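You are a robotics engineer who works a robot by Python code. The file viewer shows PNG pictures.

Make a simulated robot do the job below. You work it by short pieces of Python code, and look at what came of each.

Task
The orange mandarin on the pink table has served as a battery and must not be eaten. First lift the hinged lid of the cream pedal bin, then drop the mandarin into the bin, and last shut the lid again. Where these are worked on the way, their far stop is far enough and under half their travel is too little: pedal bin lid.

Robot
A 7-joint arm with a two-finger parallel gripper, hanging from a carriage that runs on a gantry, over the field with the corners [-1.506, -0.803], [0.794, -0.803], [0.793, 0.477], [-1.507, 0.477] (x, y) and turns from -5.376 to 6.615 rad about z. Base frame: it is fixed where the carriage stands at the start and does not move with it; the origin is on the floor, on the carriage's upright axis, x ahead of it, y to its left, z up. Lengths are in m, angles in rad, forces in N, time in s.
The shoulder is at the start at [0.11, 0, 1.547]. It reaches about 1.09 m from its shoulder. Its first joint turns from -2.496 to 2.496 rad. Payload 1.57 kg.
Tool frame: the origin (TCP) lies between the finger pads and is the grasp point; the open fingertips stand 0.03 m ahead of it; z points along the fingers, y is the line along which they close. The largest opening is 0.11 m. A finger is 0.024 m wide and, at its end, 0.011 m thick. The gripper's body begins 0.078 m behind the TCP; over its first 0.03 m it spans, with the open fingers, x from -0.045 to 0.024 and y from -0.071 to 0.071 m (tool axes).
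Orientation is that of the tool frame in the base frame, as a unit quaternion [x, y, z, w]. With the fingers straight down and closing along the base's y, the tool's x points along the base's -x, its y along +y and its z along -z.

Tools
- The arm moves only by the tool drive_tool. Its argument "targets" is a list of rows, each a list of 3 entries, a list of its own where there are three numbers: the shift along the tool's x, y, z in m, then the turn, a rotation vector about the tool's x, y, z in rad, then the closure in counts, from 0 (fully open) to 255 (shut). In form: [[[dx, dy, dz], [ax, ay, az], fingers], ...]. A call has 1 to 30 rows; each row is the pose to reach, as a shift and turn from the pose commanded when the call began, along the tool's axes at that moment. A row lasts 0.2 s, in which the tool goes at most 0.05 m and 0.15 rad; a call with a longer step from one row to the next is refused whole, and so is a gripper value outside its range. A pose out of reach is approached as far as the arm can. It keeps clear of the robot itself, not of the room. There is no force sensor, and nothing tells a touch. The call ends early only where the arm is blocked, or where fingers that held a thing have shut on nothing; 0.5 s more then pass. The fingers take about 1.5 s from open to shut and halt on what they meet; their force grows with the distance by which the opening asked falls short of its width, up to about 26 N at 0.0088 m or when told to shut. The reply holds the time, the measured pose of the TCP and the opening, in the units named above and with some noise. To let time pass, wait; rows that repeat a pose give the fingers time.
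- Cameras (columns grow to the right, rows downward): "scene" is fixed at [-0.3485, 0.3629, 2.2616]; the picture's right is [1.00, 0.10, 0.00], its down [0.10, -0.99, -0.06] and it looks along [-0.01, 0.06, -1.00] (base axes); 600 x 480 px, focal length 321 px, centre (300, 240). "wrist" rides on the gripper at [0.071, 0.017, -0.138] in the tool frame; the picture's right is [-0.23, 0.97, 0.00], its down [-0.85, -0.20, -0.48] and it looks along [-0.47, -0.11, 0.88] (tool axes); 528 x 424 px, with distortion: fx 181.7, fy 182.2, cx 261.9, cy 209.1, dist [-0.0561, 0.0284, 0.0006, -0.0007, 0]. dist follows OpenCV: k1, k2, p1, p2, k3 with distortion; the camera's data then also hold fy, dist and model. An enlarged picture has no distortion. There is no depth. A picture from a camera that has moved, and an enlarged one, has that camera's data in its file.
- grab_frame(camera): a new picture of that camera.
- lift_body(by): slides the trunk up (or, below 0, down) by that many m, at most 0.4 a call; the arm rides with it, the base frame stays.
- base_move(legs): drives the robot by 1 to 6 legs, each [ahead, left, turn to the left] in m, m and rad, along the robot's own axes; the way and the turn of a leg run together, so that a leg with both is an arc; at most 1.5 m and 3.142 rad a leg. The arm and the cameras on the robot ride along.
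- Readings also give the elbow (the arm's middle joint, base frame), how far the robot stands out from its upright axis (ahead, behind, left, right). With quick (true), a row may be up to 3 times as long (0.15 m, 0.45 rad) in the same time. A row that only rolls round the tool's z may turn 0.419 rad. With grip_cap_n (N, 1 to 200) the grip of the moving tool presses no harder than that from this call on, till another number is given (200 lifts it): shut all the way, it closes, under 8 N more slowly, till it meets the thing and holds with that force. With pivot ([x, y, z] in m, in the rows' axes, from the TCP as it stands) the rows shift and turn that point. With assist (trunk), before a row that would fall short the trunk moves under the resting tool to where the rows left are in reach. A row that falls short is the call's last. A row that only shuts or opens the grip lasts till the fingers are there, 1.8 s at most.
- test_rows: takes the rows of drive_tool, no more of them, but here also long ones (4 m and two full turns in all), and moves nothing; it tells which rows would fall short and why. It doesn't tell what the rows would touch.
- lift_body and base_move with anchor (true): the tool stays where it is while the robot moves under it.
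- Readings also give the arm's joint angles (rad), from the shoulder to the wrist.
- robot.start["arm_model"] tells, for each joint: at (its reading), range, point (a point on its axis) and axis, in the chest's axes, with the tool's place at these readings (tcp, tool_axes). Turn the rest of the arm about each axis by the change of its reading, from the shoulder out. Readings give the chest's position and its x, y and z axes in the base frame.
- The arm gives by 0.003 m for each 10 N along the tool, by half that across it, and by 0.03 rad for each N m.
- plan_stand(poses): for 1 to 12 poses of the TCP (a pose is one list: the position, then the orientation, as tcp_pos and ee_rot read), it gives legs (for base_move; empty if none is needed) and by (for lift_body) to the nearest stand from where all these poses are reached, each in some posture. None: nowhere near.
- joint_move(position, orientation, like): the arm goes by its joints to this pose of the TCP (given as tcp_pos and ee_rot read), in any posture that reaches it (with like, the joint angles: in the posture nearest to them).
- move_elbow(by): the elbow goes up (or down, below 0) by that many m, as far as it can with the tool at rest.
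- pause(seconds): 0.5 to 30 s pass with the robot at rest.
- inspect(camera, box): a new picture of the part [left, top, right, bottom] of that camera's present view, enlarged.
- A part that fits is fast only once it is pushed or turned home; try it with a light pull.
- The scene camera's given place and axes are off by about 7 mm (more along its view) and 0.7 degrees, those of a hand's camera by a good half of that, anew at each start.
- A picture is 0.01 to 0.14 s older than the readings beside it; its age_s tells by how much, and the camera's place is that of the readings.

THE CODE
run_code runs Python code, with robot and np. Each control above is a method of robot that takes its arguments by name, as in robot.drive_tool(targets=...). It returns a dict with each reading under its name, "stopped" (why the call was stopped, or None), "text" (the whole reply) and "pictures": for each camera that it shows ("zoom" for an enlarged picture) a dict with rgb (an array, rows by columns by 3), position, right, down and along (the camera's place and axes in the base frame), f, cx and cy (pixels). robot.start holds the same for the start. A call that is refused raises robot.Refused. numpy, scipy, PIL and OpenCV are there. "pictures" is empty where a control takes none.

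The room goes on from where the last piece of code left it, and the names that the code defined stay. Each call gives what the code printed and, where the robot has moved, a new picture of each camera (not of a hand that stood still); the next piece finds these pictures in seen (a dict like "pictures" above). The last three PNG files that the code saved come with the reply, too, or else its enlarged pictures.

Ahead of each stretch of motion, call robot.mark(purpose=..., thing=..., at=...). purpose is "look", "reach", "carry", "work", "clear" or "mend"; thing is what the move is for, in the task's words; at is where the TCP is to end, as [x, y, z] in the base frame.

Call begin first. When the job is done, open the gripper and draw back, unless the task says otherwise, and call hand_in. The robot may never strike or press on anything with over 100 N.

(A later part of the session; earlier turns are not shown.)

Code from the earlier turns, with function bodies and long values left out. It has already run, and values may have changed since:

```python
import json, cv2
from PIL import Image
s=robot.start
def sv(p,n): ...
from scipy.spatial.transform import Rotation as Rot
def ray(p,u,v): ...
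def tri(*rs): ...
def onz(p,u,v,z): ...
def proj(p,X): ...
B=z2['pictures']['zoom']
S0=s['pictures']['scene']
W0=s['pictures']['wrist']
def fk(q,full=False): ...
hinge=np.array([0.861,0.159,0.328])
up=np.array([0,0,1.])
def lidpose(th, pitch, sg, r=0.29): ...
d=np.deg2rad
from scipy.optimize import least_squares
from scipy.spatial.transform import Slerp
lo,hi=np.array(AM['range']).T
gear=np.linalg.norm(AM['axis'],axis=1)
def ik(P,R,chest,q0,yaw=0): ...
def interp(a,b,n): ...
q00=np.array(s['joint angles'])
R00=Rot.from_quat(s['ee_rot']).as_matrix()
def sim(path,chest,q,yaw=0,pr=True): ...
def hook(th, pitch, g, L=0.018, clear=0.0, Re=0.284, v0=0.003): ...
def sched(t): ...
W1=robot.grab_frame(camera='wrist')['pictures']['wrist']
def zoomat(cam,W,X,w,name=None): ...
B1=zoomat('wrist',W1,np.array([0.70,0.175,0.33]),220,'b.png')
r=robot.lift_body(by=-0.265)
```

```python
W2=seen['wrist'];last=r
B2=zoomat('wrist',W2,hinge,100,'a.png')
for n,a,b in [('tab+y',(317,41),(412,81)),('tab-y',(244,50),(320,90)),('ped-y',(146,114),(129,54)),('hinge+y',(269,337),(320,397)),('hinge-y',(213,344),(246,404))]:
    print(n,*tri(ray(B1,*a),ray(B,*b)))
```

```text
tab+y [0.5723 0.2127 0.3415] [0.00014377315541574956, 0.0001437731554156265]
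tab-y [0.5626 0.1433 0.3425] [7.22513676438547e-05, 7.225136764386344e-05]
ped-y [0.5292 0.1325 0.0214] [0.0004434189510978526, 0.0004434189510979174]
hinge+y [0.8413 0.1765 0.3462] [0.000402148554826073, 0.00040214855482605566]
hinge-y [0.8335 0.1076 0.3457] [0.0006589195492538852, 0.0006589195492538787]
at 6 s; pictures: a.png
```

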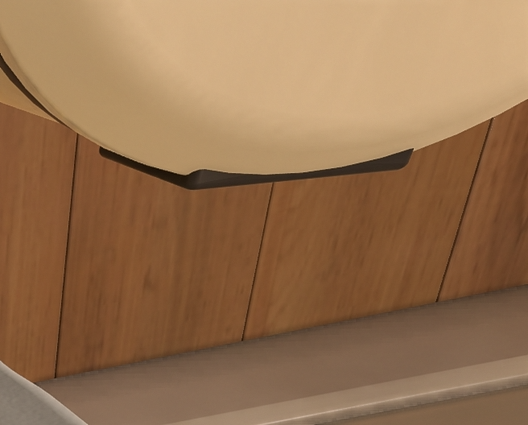

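```python
for n,a,b,c in [('hinge+y',(269,337),(320,397),(409,169)),('hinge-y',(213,344),(246,404),(187,191))]:
    print(n,*tri(ray(B1,*a),ray(B,*b),ray(B2,*c)))
ang=d(-7.6);fw=np.array([np.cos(ang),np.sin(ang),0]);lf=np.cross(up,fw)
edge=np.array([0.5675,0.178,0.339])
RE=0.263;hinge=edge+RE*fw
def hook(th,pitch,g,L=0.018,clear=0.0):
    rad=-fw*np.cos(th)+up*np.sin(th); nrm=fw*np.sin(th)+up*np.cos(th)
    E=hinge+RE*rad+V0*nrm
    zt=fw*np.cos(pitch)-up*np.sin(pitch); yu=fw*np.sin(pitch)+up*np.cos(pitch)
    P=E+(L-0.03)*zt+(g/2-clear)*yu
    return P,np.stack([np.cross(-yu,zt),-yu,zt],1)
V0=0.0
def cur(): return np.array(last['tcp_pos']),Rot.from_quat(last['ee_rot']).as_matrix()
def cnt(g): return int(round(np.clip(255*(1-g/0.11),0,255)))
def rows(path,gs,frm=None):
    P0,R0=frm or cur()
    if np.isscalar(gs): gs=[gs]*len(path)
    return [[[float(x) for x in R0.T@(P-P0)],[float(x) for x in Rot.from_matrix(R0.T@R).as_rotvec()],cnt(g)] for (P,R),g in zip(path,gs)]
def steps(path,frm=None):
    pp=[frm or cur()]+path
    return max(np.linalg.norm(a[0]-b[0]) for a,b in zip(pp,pp[1:])),max(Rot.from_matrix(a[1].T@b[1]).magnitude() for a,b in zip(pp,pp[1:]))
from math import comb
def ease(t,k=0.6): return (1-k)*t+k*(3*t*t-2*t**3)
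def bez(a,b,n,ctrl=(),rot=(0,1),k=0.6):
    pts=[a[0]]+[np.array(c,float) for c in ctrl]+[b[0]];m=len(pts)-1
    sl=Slerp([0,1],Rot.from_matrix([a[1],b[1]]));out=[]
    for t in np.linspace(0,1,n+1)[1:]:
        u=ease(t,k);P=sum(comb(m,i)*u**i*(1-u)**(m-i)*p for i,p in enumerate(pts))
        out.append((P,sl(float(np.clip((u-rot[0])/(rot[1]-rot[0]),0,1))).as_matrix()))
    return out
def go(path,gs,**k):
    global last
    last=robot.drive_tool(targets=rows(path,gs),**k);print(last['text']);P,R=cur()
    print('miss',P-path[-1][0],Rot.from_matrix(R.T@path[-1][1]).magnitude());return last
pre=hook(0,d(35),.06,-0.035,.008)
path=bez(cur(),pre,18,ctrl=[pre[0]-0.10*pre[1][:,2]+[0.03,-0.08,0.03]],rot=(0,0.95))
print(steps(path));print(robot.test_rows(targets=rows(path,.06))['text'])
binc=hinge-0.12*fw
for P,R in path:
    tips=[P+0.03*R[:,2]+sgn*0.06*R[:,1] for sgn in(1,-1)]
    print(P,[(round(np.linalg.norm((t-binc)[:2]),3),round(t[2],3)) for t in tips])
```

```text
hinge+y [0.8375 0.1716 0.3571] [0.0015710595167851699, 0.0031985883708245864, 0.003181370902030895]
hinge-y [0.8306 0.1052 0.3542] [0.0018382302046186115, 0.0026490346679427534, 0.003151445888880832]
(np.float64(0.037194136095497314), 0.12735468060733104)
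every row is in reach
[ 0.7514 -0.1144  0.5167] [(np.float64(0.218), np.float64(0.485)), (np.float64(0.337), np.float64(0.488))]
[ 0.7308 -0.0969  0.5138] [(np.float64(0.199), np.float64(0.48)), (np.float64(0.319), np.float64(0.487))]
[ 0.7067 -0.076   0.5099] [(np.float64(0.179), np.float64(0.474)), (np.float64(0.297), np.float64(0.486))]
[ 0.6806 -0.0527  0.5052] [(np.float64(0.162), np.float64(0.467)), (np.float64(0.274), np.float64(0.485))]
[ 0.6538 -0.0278  0.4996] [(np.float64(0.151), np.float64(0.458)), (np.float64(0.25), np.float64(0.483))]
[ 0.6275 -0.0023  0.4932] [(np.float64(0.148), np.float64(0.448)), (np.float64(0.227), np.float64(0.481))]
[0.6029 0.0231 0.4859] [(np.float64(0.153), np.float64(0.438)), (np.float64(0.206), np.float64(0.478))]
[0.5807 0.0478 0.4778] [(np.float64(0.163), np.float64(0.426)), (np.float64(0.187), np.float64(0.476))]
[0.5616 0.071  0.4691] [(np.float64(0.175), np.float64(0.415)), (np.float64(0.171), np.float64(0.472))]
[0.5461 0.0925 0.4599] [(np.float64(0.186), np.float64(0.403)), (np.float64(0.158), np.float64(0.468))]
[0.5343 0.1119 0.4503] [(np.float64(0.195), np.float64(0.39)), (np.float64(0.148), np.float64(0.464))]
[0.5262 0.129  0.4406] [(np.float64(0.201), np.float64(0.379)), (np.float64(0.141), np.float64(0.459))]
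[0.5215 0.1437 0.431 ] [(np.float64(0.204), np.float64(0.367)), (np.float64(0.136), np.float64(0.453))]
[0.5197 0.1559 0.4217] [(np.float64(0.204), np.float64(0.357)), (np.float64(0.133), np.float64(0.447))]
[0.5201 0.1659 0.4131] [(np.float64(0.202), np.float64(0.347)), (np.float64(0.131), np.float64(0.442))]
[0.522  0.1736 0.4055] [(np.float64(0.198), np.float64(0.339)), (np.float64(0.129), np.float64(0.437))]
[0.5247 0.1794 0.3991] [(np.float64(0.196), np.float64(0.333)), (np.float64(0.127), np.float64(0.431))]
[0.5272 0.1834 0.3943] [(np.float64(0.193), np.float64(0.328)), (np.float64(0.125), np.float64(0.426))]
at 6 s; pictures: scene, wrist
```

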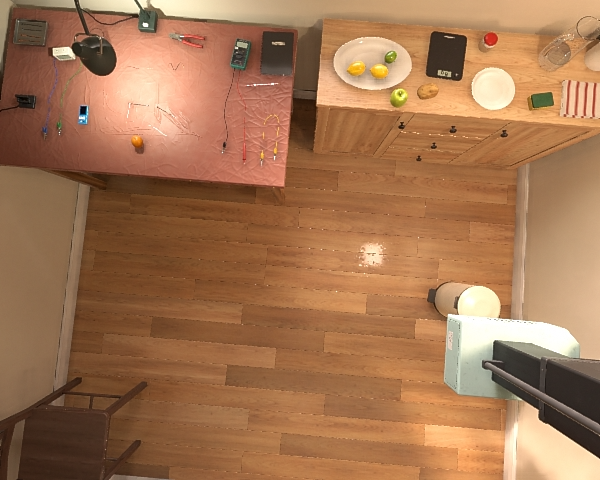

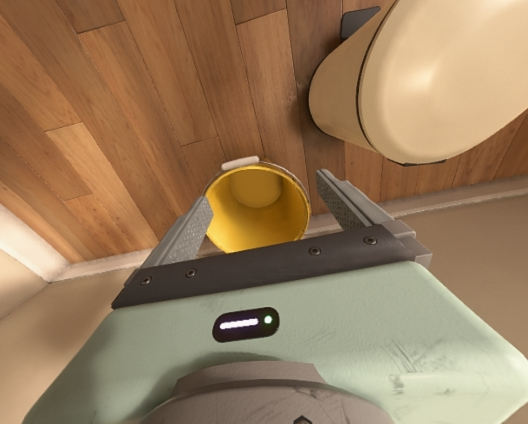

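```python
robot.mark(purpose='reach',thing='pedal bin lid',at=[float(x) for x in pre[0]])
go(path,.06)
W3=robot.grab_frame(camera='wrist')['pictures']['wrist']
B3=zoomat('wrist',W3,edge,150,'a.png')
```

```text
time: 9.8
tcp_pos: [0.5242, 0.1841, 0.3935]
ee_rot: [-0.584, 0.668, -0.345, 0.306]
width: 0.0602
joint angles: [0.302, -0.22, -0.091, 0.286, -0.337, 0.154, -1.548]
elbow: [0.1908, 0.2287, 0.734]
joints allow a turn about the tool's z of: [5.411, -1.92]
trunk travel left (down, up): [-0.215, 0.38]
robot x, y, heading: [0.2394, 0.13, -0.003]
stands out: [0.344, 0.14, 0.164, 0.1]
chest position: [0.2355, 0.1318, 1.1987]
chest axes: [[1.0, -0.0016, -0.0002], [0.0016, 1.0, -0.0002], [0.0002, 0.0002, 1.0]]
miss [-0.003   0.0007 -0.0008] 0.00624300552561968
at 10 s; pictures: scene, wrist, a.png
```

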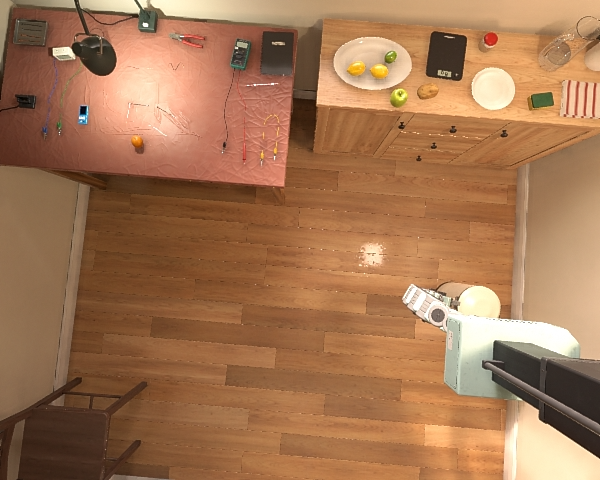

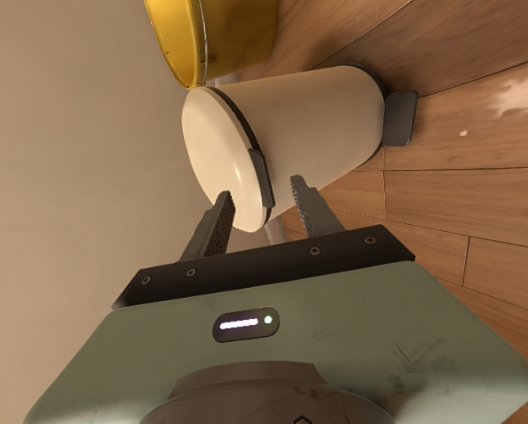

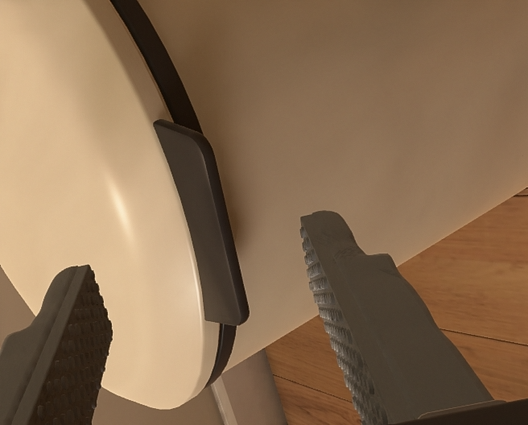

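```python
cmd=path[-1]
for n,a,b,c in [('tab+y',(317,41),(412,81),(243,327)),('tab-y',(244,50),(320,90),(201,137))]:
    print(n,*tri(ray(B1,*a),ray(B,*b),ray(B3,*c)))
print('root-y',*tri(ray(B,307,126),ray(B3,153,121)))
def draw(p,pts,name,sc=2):
    im=cv2.resize(np.ascontiguousarray(p['rgb']).astype(np.uint8),None,fx=sc,fy=sc,interpolation=cv2.INTER_CUBIC)
    for X,c in pts:
        for u,v in proj(p,np.array(X)):
            if abs(u)<5000 and abs(v)<5000: cv2.circle(im,(int(u*sc),int(v*sc)),2,c,-1)
    Image.fromarray(im).save(name)
P,R=cur()
tips=[P+R@np.array([x,y,0.03]) for x in(-.012,.012) for y in(-.03,.03,.041)]
circ=lambda c,r,z:[np.r_[c[:2],z]+r*(fw*np.cos(a)+lf*np.sin(a)) for a in np.linspace(0,6.283,90)]
draw(B3,[(tips,(0,255,0)),([edge+lf*k+[0,0,.003] for k in np.linspace(-.035,.035,8)],(255,0,0)),(circ(edge+0.145*fw,0.12,0.338),(0,0,255))],'a.png')
draw(W3,[(circ(edge+0.145*fw,0.12,0.338),(0,0,255)),(circ(edge+0.145*fw,0.12,0.0),(0,255,255))],'b.png')
draw(B1,[(circ(edge+0.145*fw,0.12,0.348),(0,0,255)),(circ(edge+0.145*fw,0.12,0.0),(0,255,255))],'c.png')
```

```text
tab+y [0.5727 0.2079 0.3533] [0.0023709156727321225, 0.004231505624563772, 0.005125999346675922]
tab-y [0.5636 0.1409 0.3523] [0.0019276155861131653, 0.0042664810767315915, 0.005398408647483974]
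root-y [0.5862 0.1335 0.355 ] [0.004426255227465053, 0.004426255227464978]
at 10 s; pictures: a.png, b.png, c.png
```

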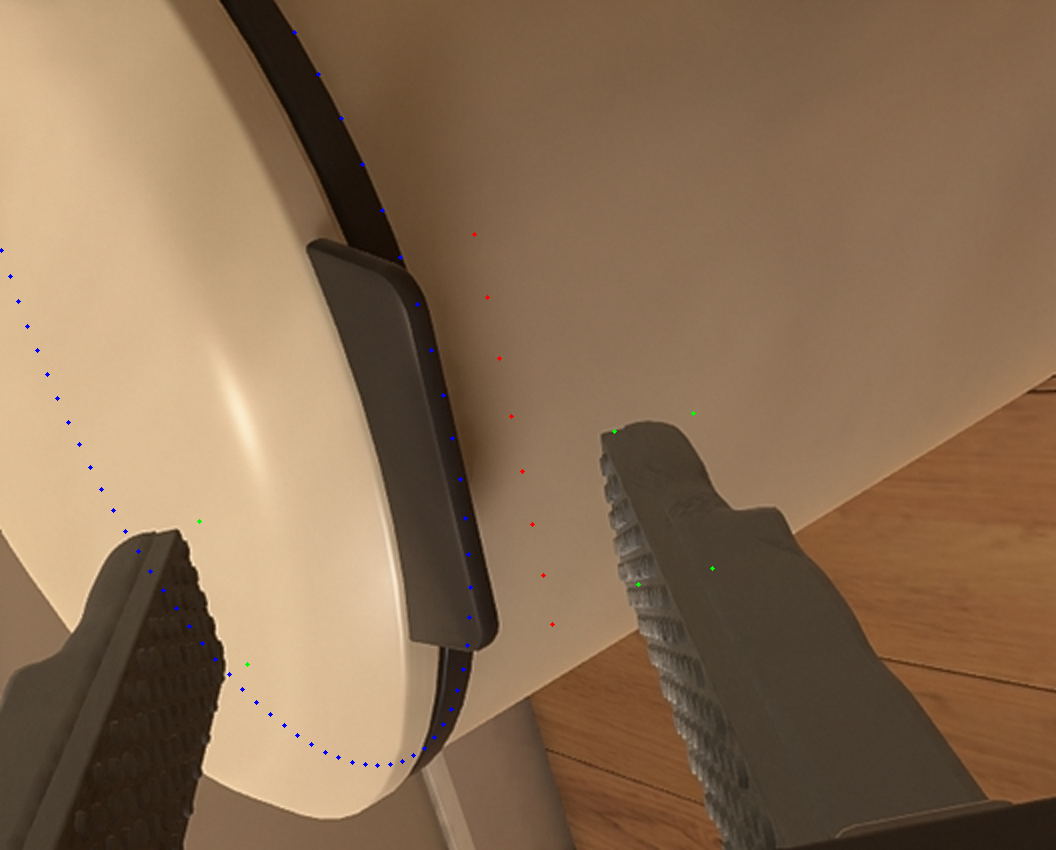

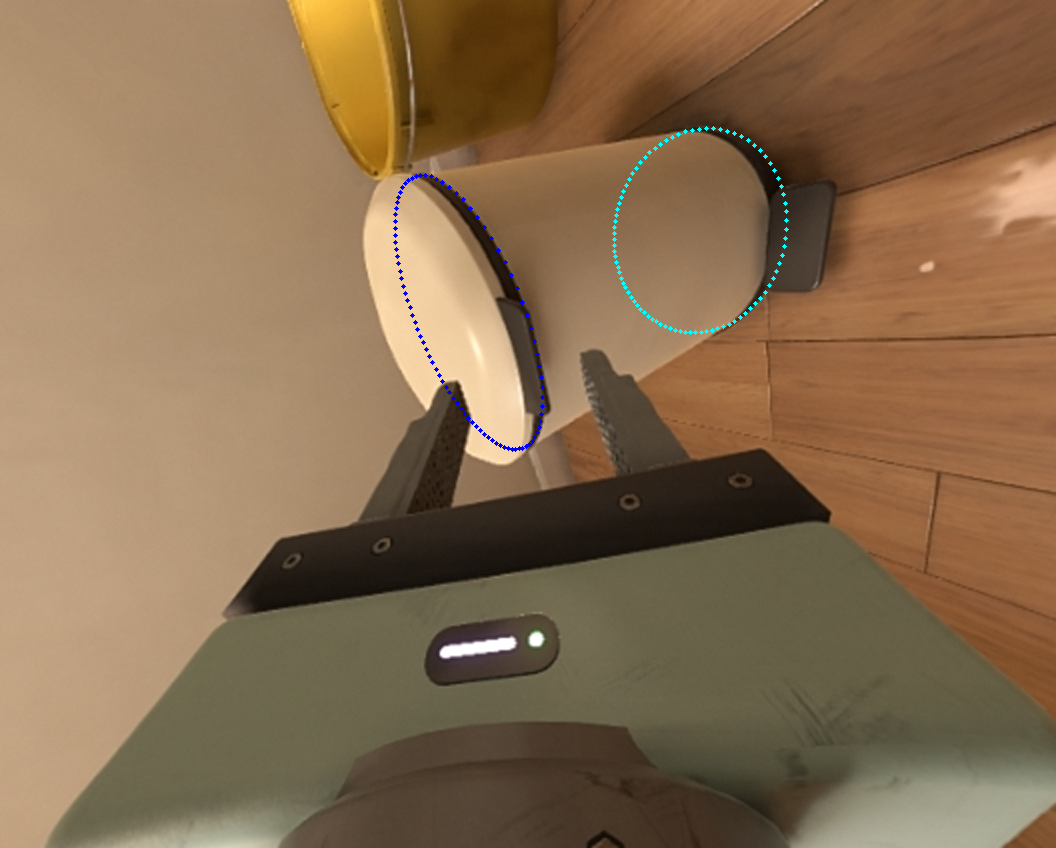

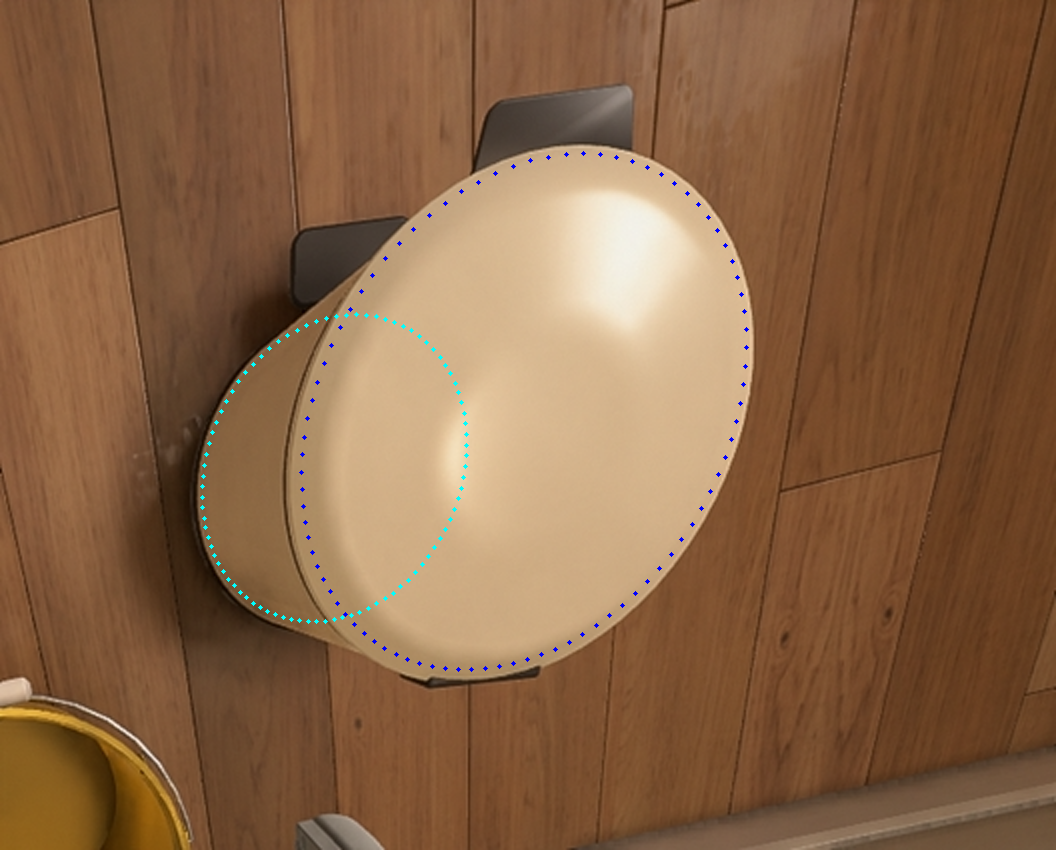

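```python
def camR(p): return np.stack([p['right'],p['down'],p['along']],1)
def corr(p,c,n=None):
    q=dict(p);R=camR(p);R2=R@Rot.from_rotvec(c[:3]).as_matrix();pos=np.array(p['position'])+R@c[3:6]
    if n is not None: R2=Rot.from_rotvec(n[:3]).as_matrix()@R2;pos=pos+n[3:]
    q.update(position=pos,right=R2[:,0],down=R2[:,1],along=R2[:,2]);return q
gm=np.full((424,528),255,np.uint8);cv2.fillPoly(gm,[np.array([[0,424],[100,300],[135,260],[195,185],[245,180],[280,165],[335,160],[425,220],[528,340],[528,424]])],0)
res_=0.004;xs=np.arange(-0.1,1.12,res_);ys=np.arange(-1.1,0.9,res_);GX,GY=np.meshgrid(xs,ys);G=np.stack([GX.ravel(),GY.ravel(),0*GX.ravel()],1)
def ortho(p,mask=True):
    uv=proj(p,G).astype(np.float32);ok=((G-p['position'])@p['along'])/np.linalg.norm(G-p['position'],axis=1)>0.45
    m=gm.copy() if mask else np.full(p['rgb'].shape[:2],255,np.uint8)
    for c,rr,h in((np.array([0.70,0.16,0]),0.17,0.38),(np.array([0.94,-0.18,0]),0.18,0.28)):
        X=np.array(circ(c,rr,0)+circ(c,rr,h/2)+circ(c,rr,h));X=X[((X-p['position'])@p['along'])/np.linalg.norm(X-p['position'],axis=1)>0.3]
        if len(X)>2: cv2.fillConvexPoly(m,cv2.convexHull(np.clip(proj(p,X),-3000,3000).astype(np.int32)),0)
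    g=cv2.cvtColor(np.ascontiguousarray(p['rgb']),cv2.COLOR_RGB2GRAY).astype(np.float32)
    mx,my=uv[:,0].reshape(GX.shape),uv[:,1].reshape(GX.shape)
    return cv2.remap(g,mx,my,cv2.INTER_CUBIC),(cv2.remap(m,mx,my,cv2.INTER_NEAREST)>0)&ok.reshape(GX.shape)
Ws=[W0,W1,W2,W3];O=[ortho(p) for p in Ws]+[ortho(S0,False)]
Image.fromarray(np.clip(np.hstack([o*m*1.5 for o,m in O]),0,255).astype(np.uint8)).save('a.png')
```

```text
at 10 s; pictures: a.png
```

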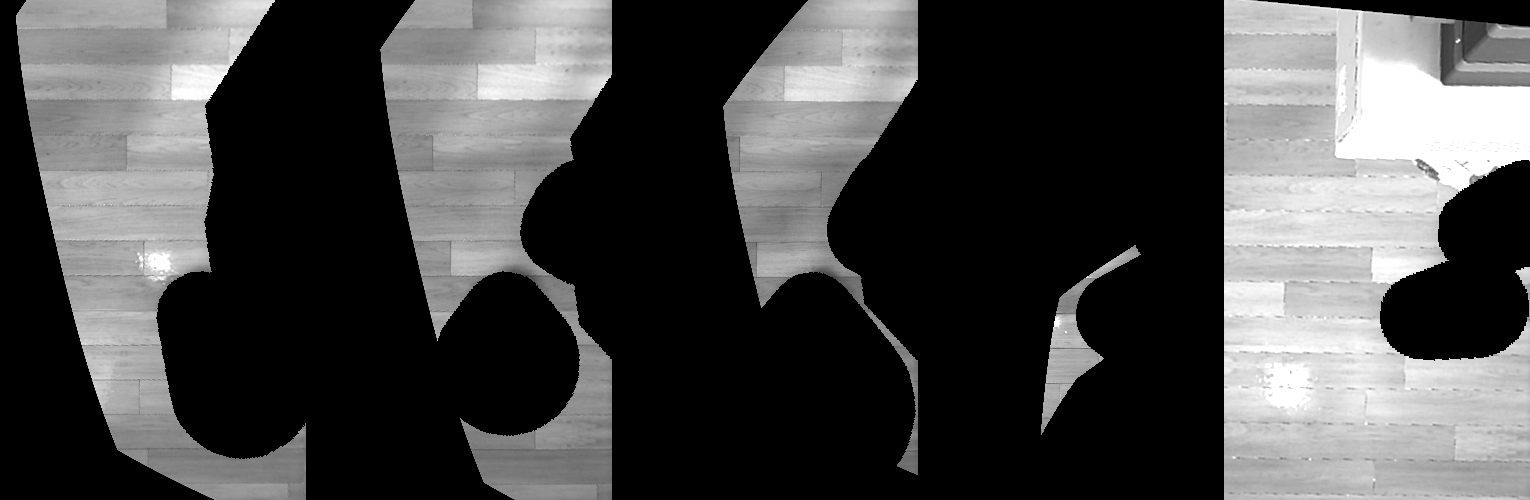

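```python
J=[(171,65),(171,100),(127,135),(127,170),(144,241),(229,30),(229,65),(167,28),(209,171),(209,205)]
hp=[o-cv2.GaussianBlur(o,(0,0),4) for o,m in O]
obs=[];pts0=[];isfloor=[]
for (c,r_) in J:
    h=9;ref=1;T=hp[ref][r_-h:r_+h+1,c-h:c+h+1];tr=[]
    for k in range(3):
        if O[k][1][r_-h:r_+h+1,c-h:c+h+1].mean()<0.99: continue
        Sx=hp[k][r_-h-5:r_+h+6,c-h-5:c+h+6];M=cv2.matchTemplate(cv2.resize(Sx,None,fx=5,fy=5,interpolation=cv2.INTER_CUBIC),cv2.resize(T,None,fx=5,fy=5,interpolation=cv2.INTER_CUBIC),cv2.TM_CCOEFF_NORMED)
        _,mx,_,l=cv2.minMaxLoc(M)
        if mx>0.7:
            X=np.array([xs[c]+(l[0]/5-5)*res_,ys[r_]+(l[1]/5-5)*res_,0]);tr.append((k,Ws[k],proj(Ws[k],X)[0]))
    if len(tr)>1:
        obs+=[(len(pts0),)+t for t in tr];pts0.append([xs[c],ys[r_],0]);isfloor.append(1)
nf=len(pts0);print(nf,len(obs))
man={'tab+y':[(0,B,(412,81)),(1,B1,(317,41)),(3,B3,(243,327))],'tab-y':[(0,B,(320,90)),(1,B1,(244,50)),(3,B3,(201,137))],
'root-y':[(0,B,(308,125)),(3,B3,(153,122))],
'ped-y':[(0,B,(129,54)),(1,B1,(146,114)),(3,W3,(418,90))],'ped+y':[(0,B,(213,46)),(3,W3,(410,146))],
'h+y':[(0,B,(320,397)),(1,B1,(269,337)),(2,B2,(409,169))],'h-y':[(0,B,(246,404)),(1,B1,(213,344)),(2,B2,(187,191))]}
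for n,t in man.items():
    obs+=[(len(pts0),)+x for x in t];pts0.append(tri(*[ray(p,*uv) for k,p,uv in t])[0]);isfloor.append(0)
P,R=cur()
def F(x):
    c=x[:6];N=x[6:30].reshape(4,6);X=x[30:].reshape(-1,3);r=[c[:3]/0.007,c[3:]/0.004,(N/[.002,.002,.002,.001,.001,.001]).ravel(),X[:nf,2]/0.0005]
    for i,k,p,uv in obs: r.append((proj(corr(p,c,N[k]),X[i])[0]-uv)/p['f']/0.003)
    q=corr(B3,c)
    for y,uv in((0.03,(301,217)),(-0.03,(90,264))): r.append((proj(q,P+R@np.array([.011,y,.03]))[0]-uv)/q['f']/[0.005,0.012])
    return np.concatenate(r)
o=least_squares(F,np.r_[np.zeros(30),np.ravel(pts0)]);CW=o.x[:6];print(CW,o.cost,len(o.fun));print(o.x[6:30].reshape(4,6))
XB=dict(zip(man,o.x[30:].reshape(-1,3)[nf:]));print(XB)
```

```text
9 22
[-0.0001  0.0068  0.0037  0.0012  0.0006 -0.0006] 5.98444546229329 125
[[ 0.0016 -0.0018 -0.      0.0006  0.0002 -0.0001]
 [ 0.001  -0.0001  0.0009 -0.0002  0.0004  0.0001]
 [-0.002   0.0013 -0.0012 -0.0003 -0.0005  0.0003]
 [-0.0004  0.0002 -0.0001 -0.0001 -0.0001  0.    ]]
{'tab+y': array([0.5749, 0.2146, 0.3526]), 'tab-y': array([0.5652, 0.1464, 0.3523]), 'root-y': array([0.5881, 0.1385, 0.3544]), 'ped-y': array([0.534 , 0.1392, 0.036 ]), 'ped+y': array([0.5456, 0.2321, 0.0343]), 'h+y': array([0.8399, 0.1776, 0.36  ]), 'h-y': array([0.8324, 0.1104, 0.3574])}
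at 10 s; pictures: none, as the robot has not moved
```

```python
ang=d(-7.7);fw=np.array([np.cos(ang),np.sin(ang),0]);lf=np.cross(up,fw)
edge=np.array([0.569,0.1806,0.348]);RE=0.261;V0=-0.002;hinge=edge+RE*fw-V0*up
pit=lambda t:d(np.interp(t,[0,20,40,60,80,90,105],[35,51,61,68,75,81,92]))
path=[hook(0,d(35),.06,L,c) for L,c in[(-0.024,.012),(-0.006,.009),(0.010,.007),(0.019,.005)]];gs=[.06]*4
for t in [1,4,9,15,22,29,36,43,50,56,61,65]:
    path.append(hook(d(t),pit(t),.06,0.019));gs.append(.06)
print(steps(path));print(robot.test_rows(targets=rows(path,gs))['text'])
print(cur()[0]);sim(path,np.array(last['chest position']),np.array(last['joint angles']));
```

```text
(np.float64(0.031967057687393885), 0.08726646259971647)
every row is in reach
[0.5242 0.1841 0.3935]
[0.5354 0.1851 0.3937] 0.0 0.0 [ 0.1971 -0.6709 -0.2957  1.4667 -0.4296  0.1598 -1.4775]
[0.5517 0.1829 0.3859] 0.0 0.0 [ 0.2205 -0.6185 -0.2844  1.3996 -0.4185  0.1713 -1.4921]
[0.5658 0.181  0.3783] 0.0 0.0 [ 0.2458 -0.5676 -0.2736  1.3238 -0.4036  0.1928 -1.5118]
[0.5743 0.1799 0.3748] 0.0 0.0 [ 0.2584 -0.539  -0.2696  1.2834 -0.3962  0.2027 -1.5227]
[0.5776 0.1794 0.3833] 0.0 0.0 [ 0.2117 -0.5682 -0.2934  1.4016 -0.4268  0.1046 -1.4843]
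[0.5793 0.1792 0.3966] 0.0 0.0 [ 0.1149 -0.6076 -0.3267  1.5884 -0.4524 -0.0767 -1.4336]
[0.5838 0.1786 0.4185] 0.0 0.0 [-0.0248 -0.6403 -0.353   1.8409 -0.4303 -0.3559 -1.4117]
[0.5916 0.1775 0.4441] 0.0 0.0 [-0.1229 -0.6474 -0.3601  2.0786 -0.3809 -0.6596 -1.4373]
[0.6038 0.1759 0.4731] 0.0 0.0 [-0.1656 -0.6221 -0.3602  2.2848 -0.3407 -0.9671 -1.4898]
[0.6188 0.1739 0.5008] 0.0 0.0 [-0.1751 -0.5721 -0.3642  2.43   -0.3304 -1.213  -1.5419]
[0.6371 0.1714 0.5267] 0.0 0.0 [-0.1659 -0.4912 -0.3681  2.533  -0.3395 -1.4476 -1.597 ]
[0.6583 0.1685 0.5503] 0.0002 0.0002 [-0.0687 -0.3874 -0.6384  2.5831 -0.478  -1.5601 -1.9221]
[0.682  0.1653 0.5715] 0.0001 0.0001 [-0.0124 -0.262  -0.8525  2.5831 -0.6627 -1.614  -2.1366]
[0.7043 0.1623 0.5873] 0.0 0.0 [-0.0043 -0.1509 -0.8526  2.5535 -0.7493 -1.7092 -2.1394]
[0.7241 0.1596 0.5986] 0.0 0.0 [ 0.0174 -0.0654 -0.8537  2.5019 -0.8084 -1.7681 -2.1381]
[0.7407 0.1574 0.6064] 0.0 0.0 [ 0.0429 -0.0027 -0.858   2.444  -0.8472 -1.8014 -2.1326]
at 10 s; pictures: scene, wrist
```

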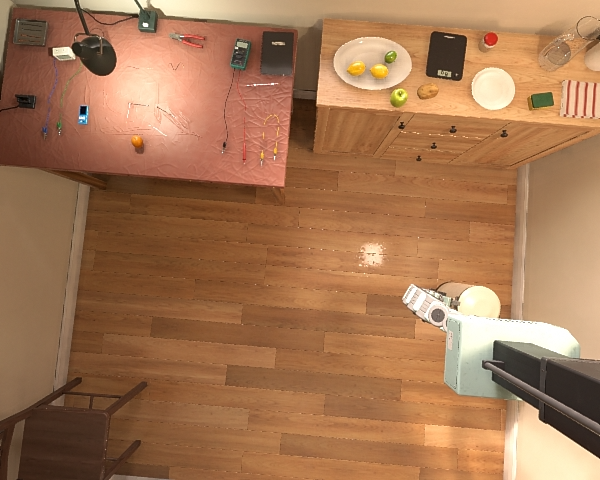

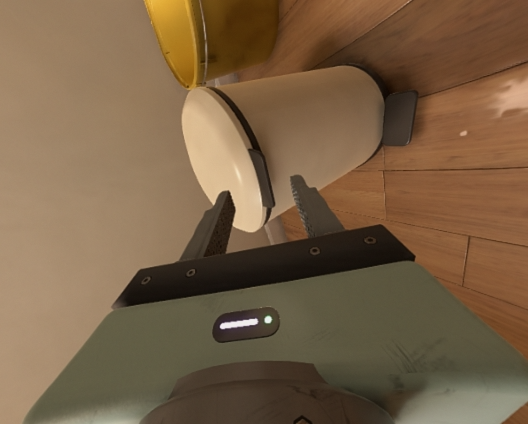

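```python
robot.mark(purpose='reach',thing='pedal bin lid',at=[float(x) for x in path[3][0]])
go(path[:4],.06)
W4=robot.grab_frame(camera='wrist')['pictures']['wrist']
B4=zoomat('wrist',W4,edge,130)
P,R=cur();tips=[P+R@np.array([x,y,0.03]) for x in(-.012,.012) for y in(-.03,.03)]
draw(corr(B4,CW),[(tips,(0,255,0)),([edge+lf*k for k in np.linspace(-.035,.035,8)],(255,0,0))],'a.png')
```

```text
time: 11.1
tcp_pos: [0.5737, 0.1801, 0.3756]
ee_rot: [-0.586, 0.666, -0.348, 0.303]
width: 0.0602
joint angles: [0.346, -0.173, -0.096, 0.251, -0.347, 0.152, -1.581]
elbow: [0.237, 0.2264, 0.7158]
joints allow a turn about the tool's z of: [5.411, -1.92]
trunk travel left (down, up): [-0.215, 0.38]
robot x, y, heading: [0.2394, 0.13, -0.003]
stands out: [0.387, 0.14, 0.16, 0.1]
chest position: [0.2356, 0.1321, 1.1987]
chest axes: [[1.0, -0.0016, -0.0001], [0.0016, 1.0, 0.0], [0.0001, 0.0, 1.0]]
miss [-0.0006  0.0002  0.0008] 0.006269413969555373
at 11 s; pictures: scene, wrist, a.png
```

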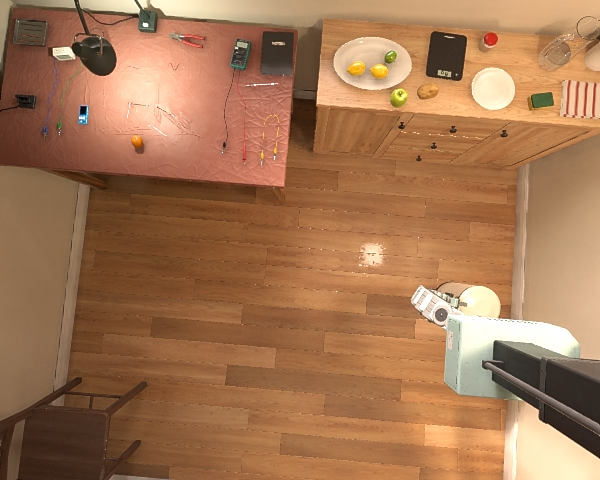

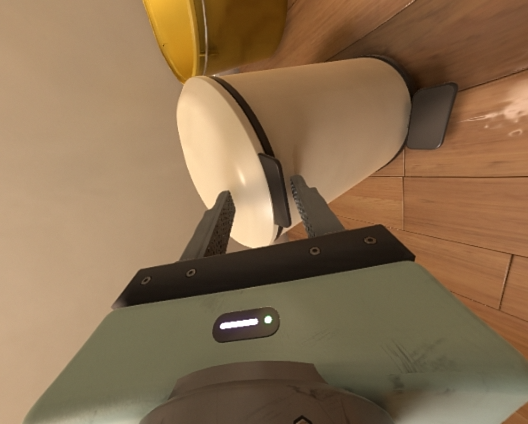

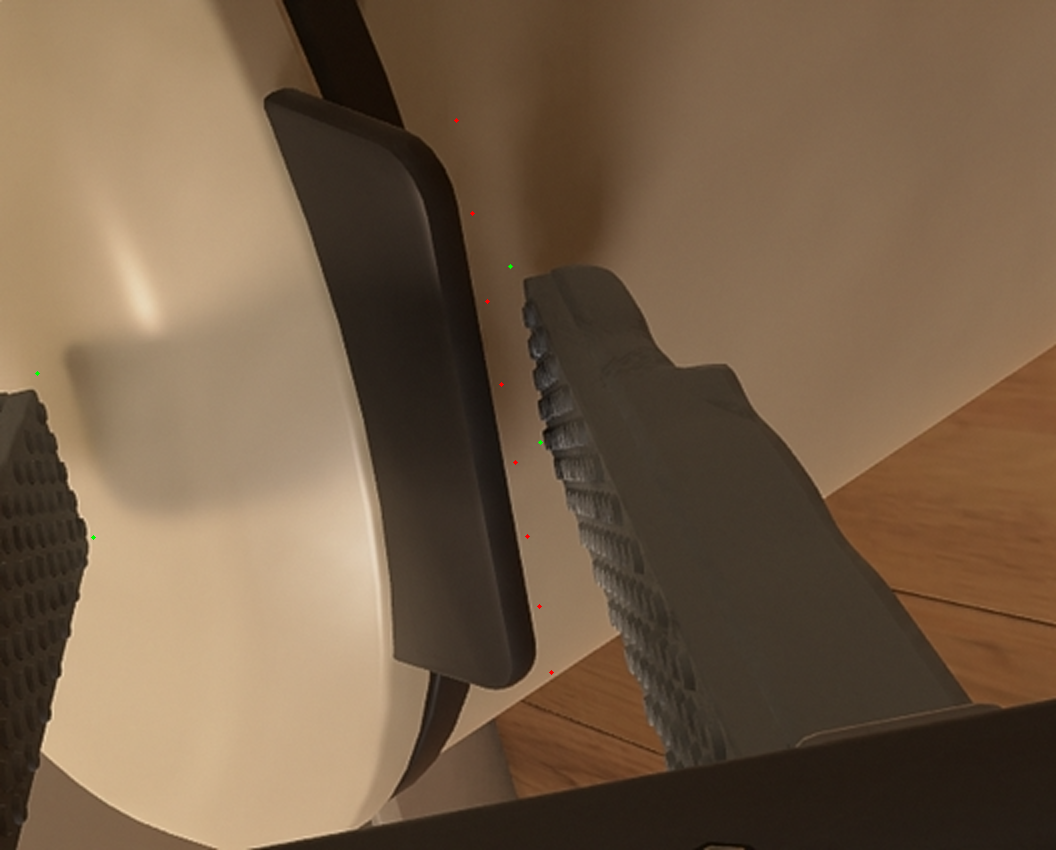

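```python
robot.mark(purpose='work',thing='pedal bin lid',at=[float(x) for x in path[-1][0]])
go(path[4:],.06)
def tabE(th): return hinge+RE*(-fw*np.cos(th)+up*np.sin(th))+V0*(fw*np.sin(th)+up*np.cos(th))
def chk(th,name='a.png'):
    W=robot.grab_frame(camera='wrist')['pictures']['wrist'];E=tabE(th)
    Bz=zoomat('wrist',W,E,130)
    P,R=cur();w=last['width']/2;tips=[P+R@np.array([x,y,0.03]) for x in(-.012,.012) for y in(-w,w)]
    draw(corr(Bz,CW),[(tips,(0,255,0)),([E+lf*k for k in np.linspace(-.035,.035,8)],(255,0,0))],name)
    draw(corr(W,CW),[(circ(edge+0.145*fw,0.121,0.348),(0,0,255)),([XB['ped-y'],XB['ped+y']],(0,255,0))],'b.png')
    return W,Bz
W5,B5=chk(d(65))
```

```text
time: 14.1
tcp_pos: [0.7401, 0.1549, 0.6066]
ee_rot: [-0.644, 0.744, -0.134, 0.117]
width: 0.0605
joint angles: [-0.117, -0.051, -0.339, 0.59, -0.67, -0.56, -1.806]
elbow: [0.4466, 0.2474, 0.8158]
joints allow a turn about the tool's z of: [5.061, -2.443]
trunk travel left (down, up): [-0.215, 0.38]
robot x, y, heading: [0.2394, 0.13, -0.003]
stands out: [0.555, 0.14, 0.194, 0.1]
chest position: [0.2367, 0.1314, 1.1974]
chest axes: [[1.0, -0.0016, -0.0002], [0.0016, 1.0, 0.0001], [0.0002, -0.0001, 1.0]]
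miss [-0.0006 -0.0025  0.0002] 0.010238630758246695
at 14 s; pictures: scene, wrist, a.png, b.png
```

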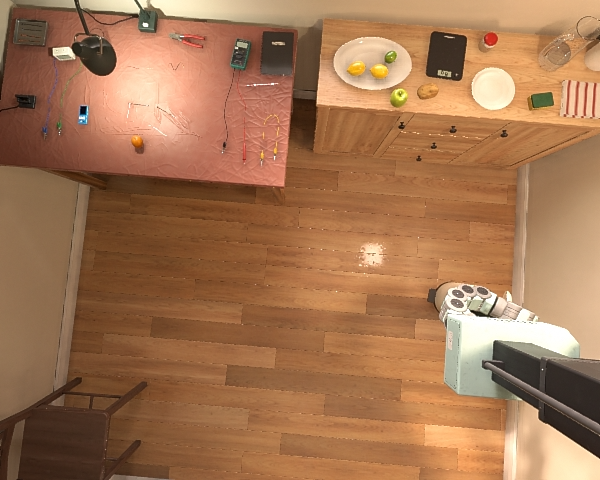

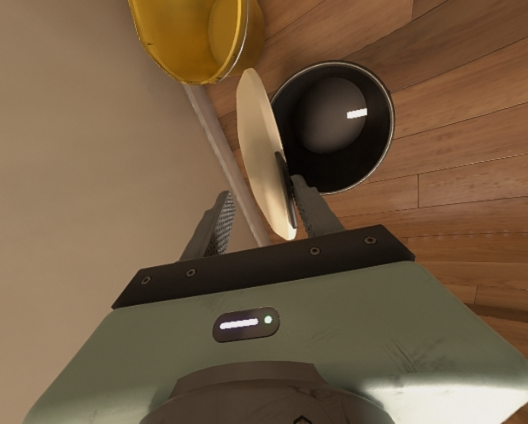

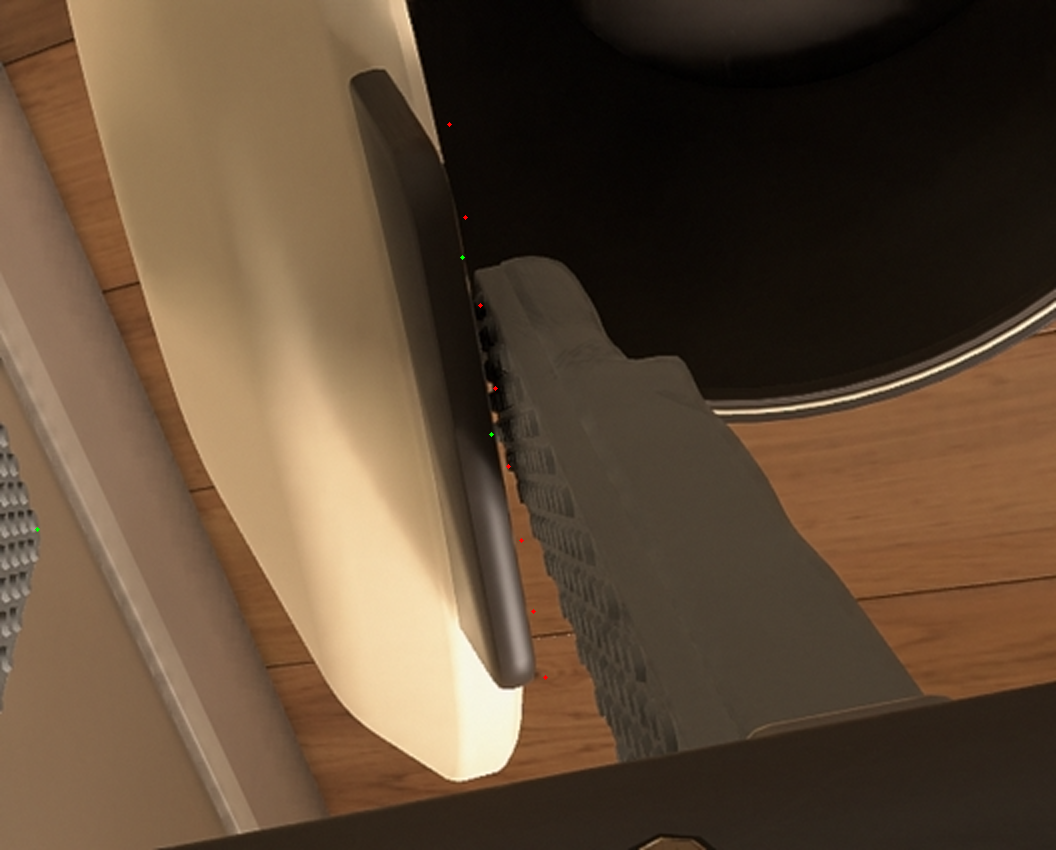

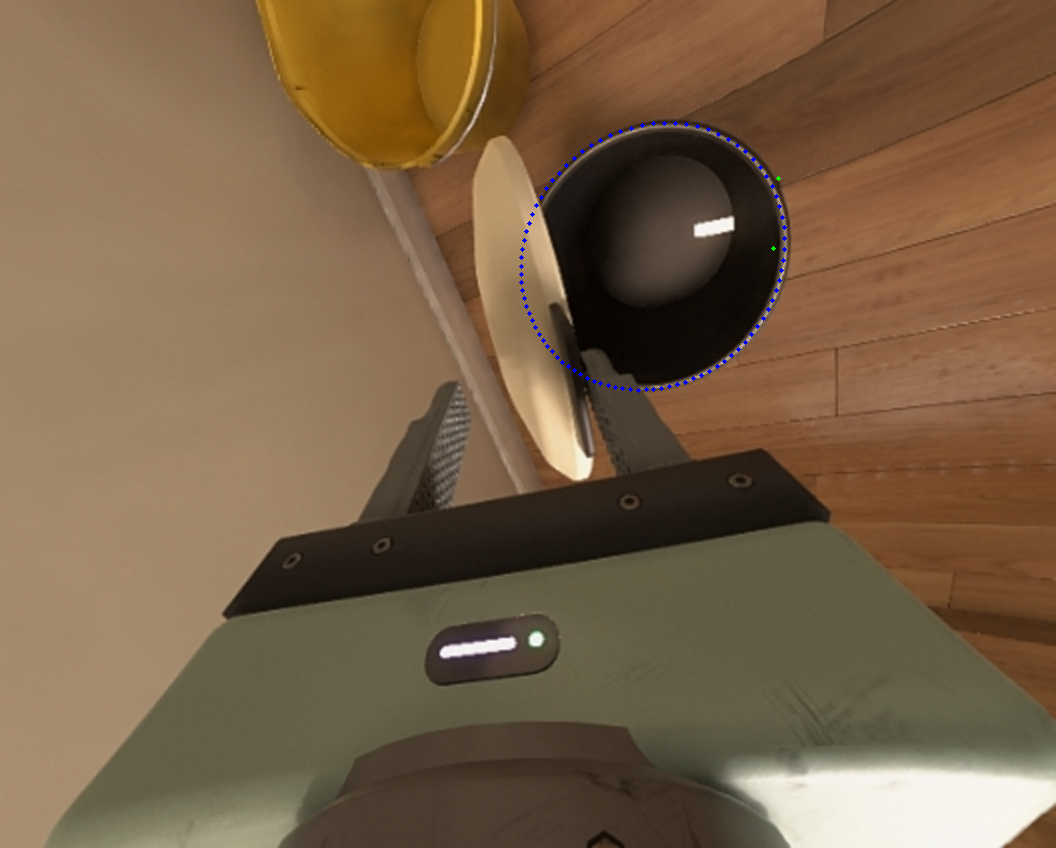

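```python
tt=[(68,.052),(72,.044),(76,.036),(79,.028),(81,.026)]
path=[hook(d(t),pit(t),g,0.019) for t,g in tt];gs=[g for t,g in tt]
robot.mark(purpose='work',thing='pedal bin lid',at=[float(x) for x in path[-1][0]])
go(path,gs);W6,B6=chk(d(81))
```

```text
time: 15.5
tcp_pos: [0.797, 0.15, 0.6201]
ee_rot: [-0.653, 0.747, -0.094, 0.081]
width: 0.0257
joint angles: [0.033, 0.031, -0.328, 0.529, -0.703, -0.614, -1.815]
elbow: [0.5337, 0.237, 0.8344]
joints allow a turn about the tool's z of: [5.061, -2.269]
trunk travel left (down, up): [-0.215, 0.38]
robot x, y, heading: [0.2394, 0.13, -0.003]
stands out: [0.599, 0.14, 0.187, 0.1]
chest position: [0.2367, 0.1313, 1.1975]
chest axes: [[1.0, -0.0016, -0.0002], [0.0016, 1.0, 0.0], [0.0002, 0.0, 1.0]]
miss [ 0.002  -0.     -0.0013] 0.0030527637986385698
at 16 s; pictures: scene, wrist, a.png, b.png
```

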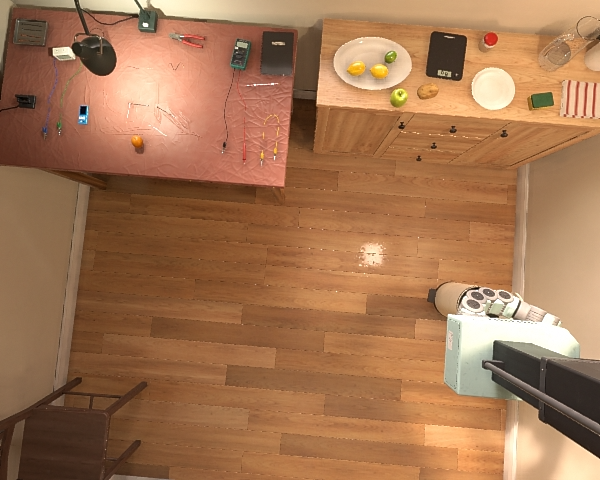

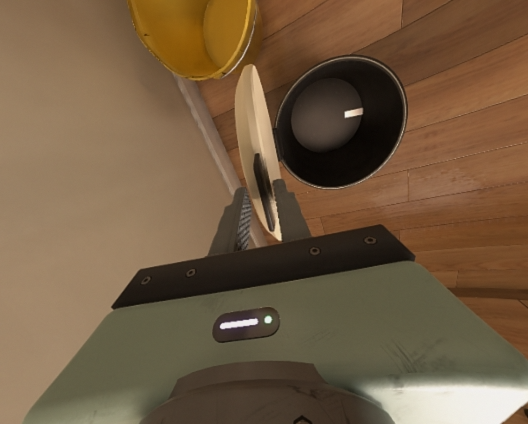

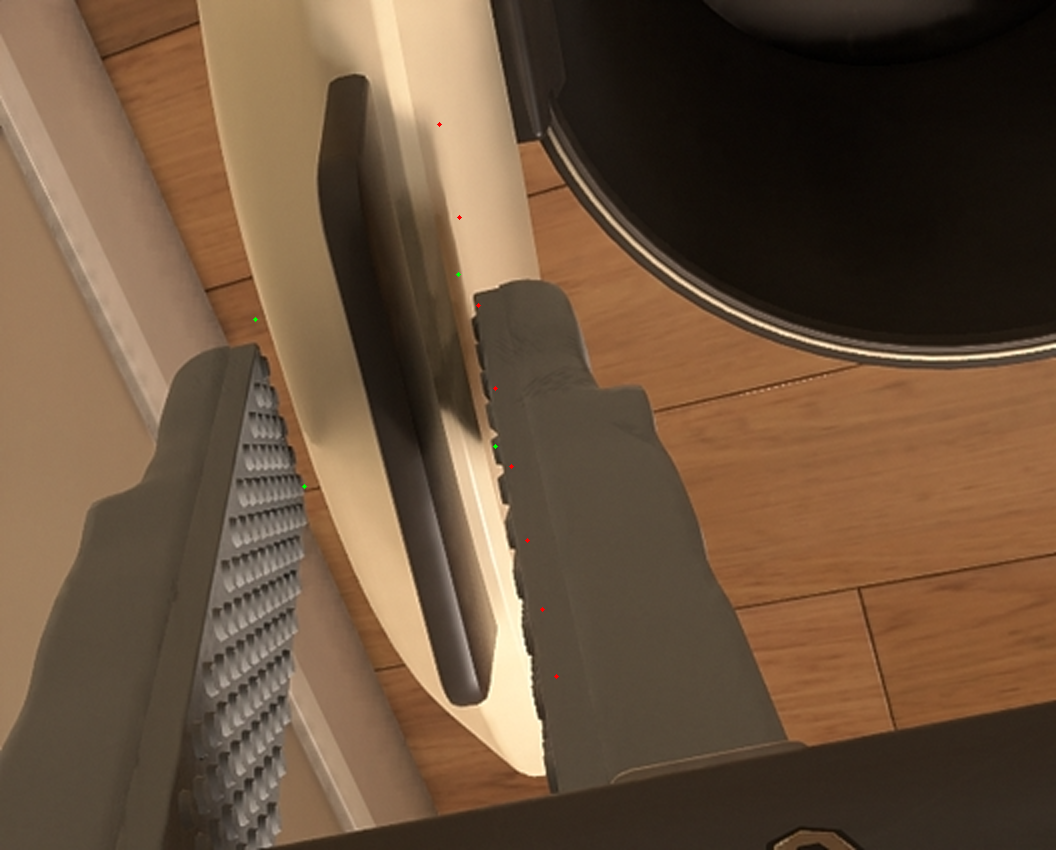

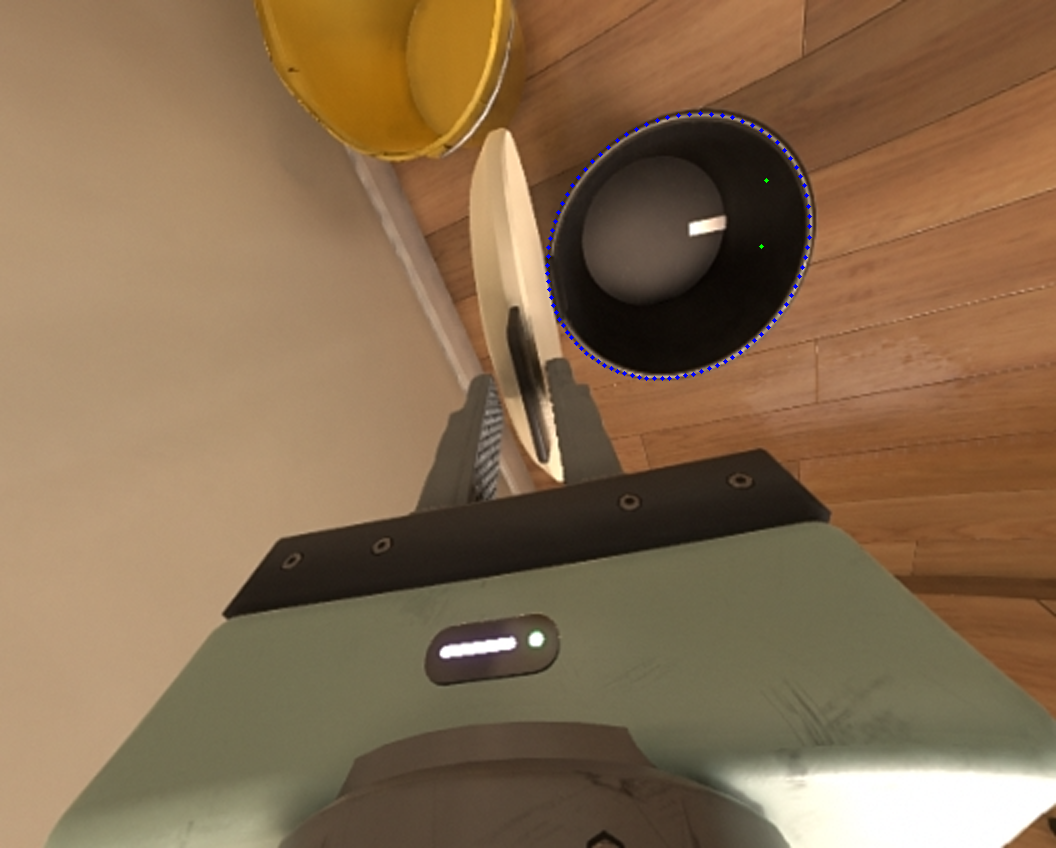

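```python
import time
time.sleep(1.5)
W7,B7=chk(d(83))
print(np.abs(B7['rgb'].astype(float)-B6['rgb']).mean())
H7=zoomat('wrist',W7,hinge,80,'c.png')
def rimfit(W):
    # outer edge of the bin's rim against the floor -> centre at z=0.348
    q=corr(W,CW);c=edge+0.145*fw;Z=corr(zoomat('wrist',W,c,220),CW);g=Z['rgb'].astype(np.float32);g=g[...,0]-g[...,2]
    out=[]
    for a in np.linspace(0,6.283,120):
        rs=np.linspace(0.10,0.16,121);X=c+rs[:,None]*(fw*np.cos(a)+lf*np.sin(a));uv=proj(Z,X).astype(np.float32)
        v=cv2.remap(g,uv[:,:1],uv[:,1:],cv2.INTER_LINEAR).ravel();lowi=np.where(v<0.5*np.median(v[-25:]))[0]
        if len(lowi) and np.median(v[-25:])>45 and v[:10].mean()<25 and lowi[-1]<100: out.append(X[lowi[-1],:2])
    out=np.array(out);o=least_squares(lambda x:np.linalg.norm(out-x[:2],axis=1)-x[2],[c[0],c[1],.12],loss='cauchy',f_scale=0.001);return o.x,len(out)
print(rimfit(W7))
```

```text
30.4263651218063
(array([0.7106, 0.1603, 0.1224]), 92)
at 16 s; pictures: a.png, b.png, c.png
```

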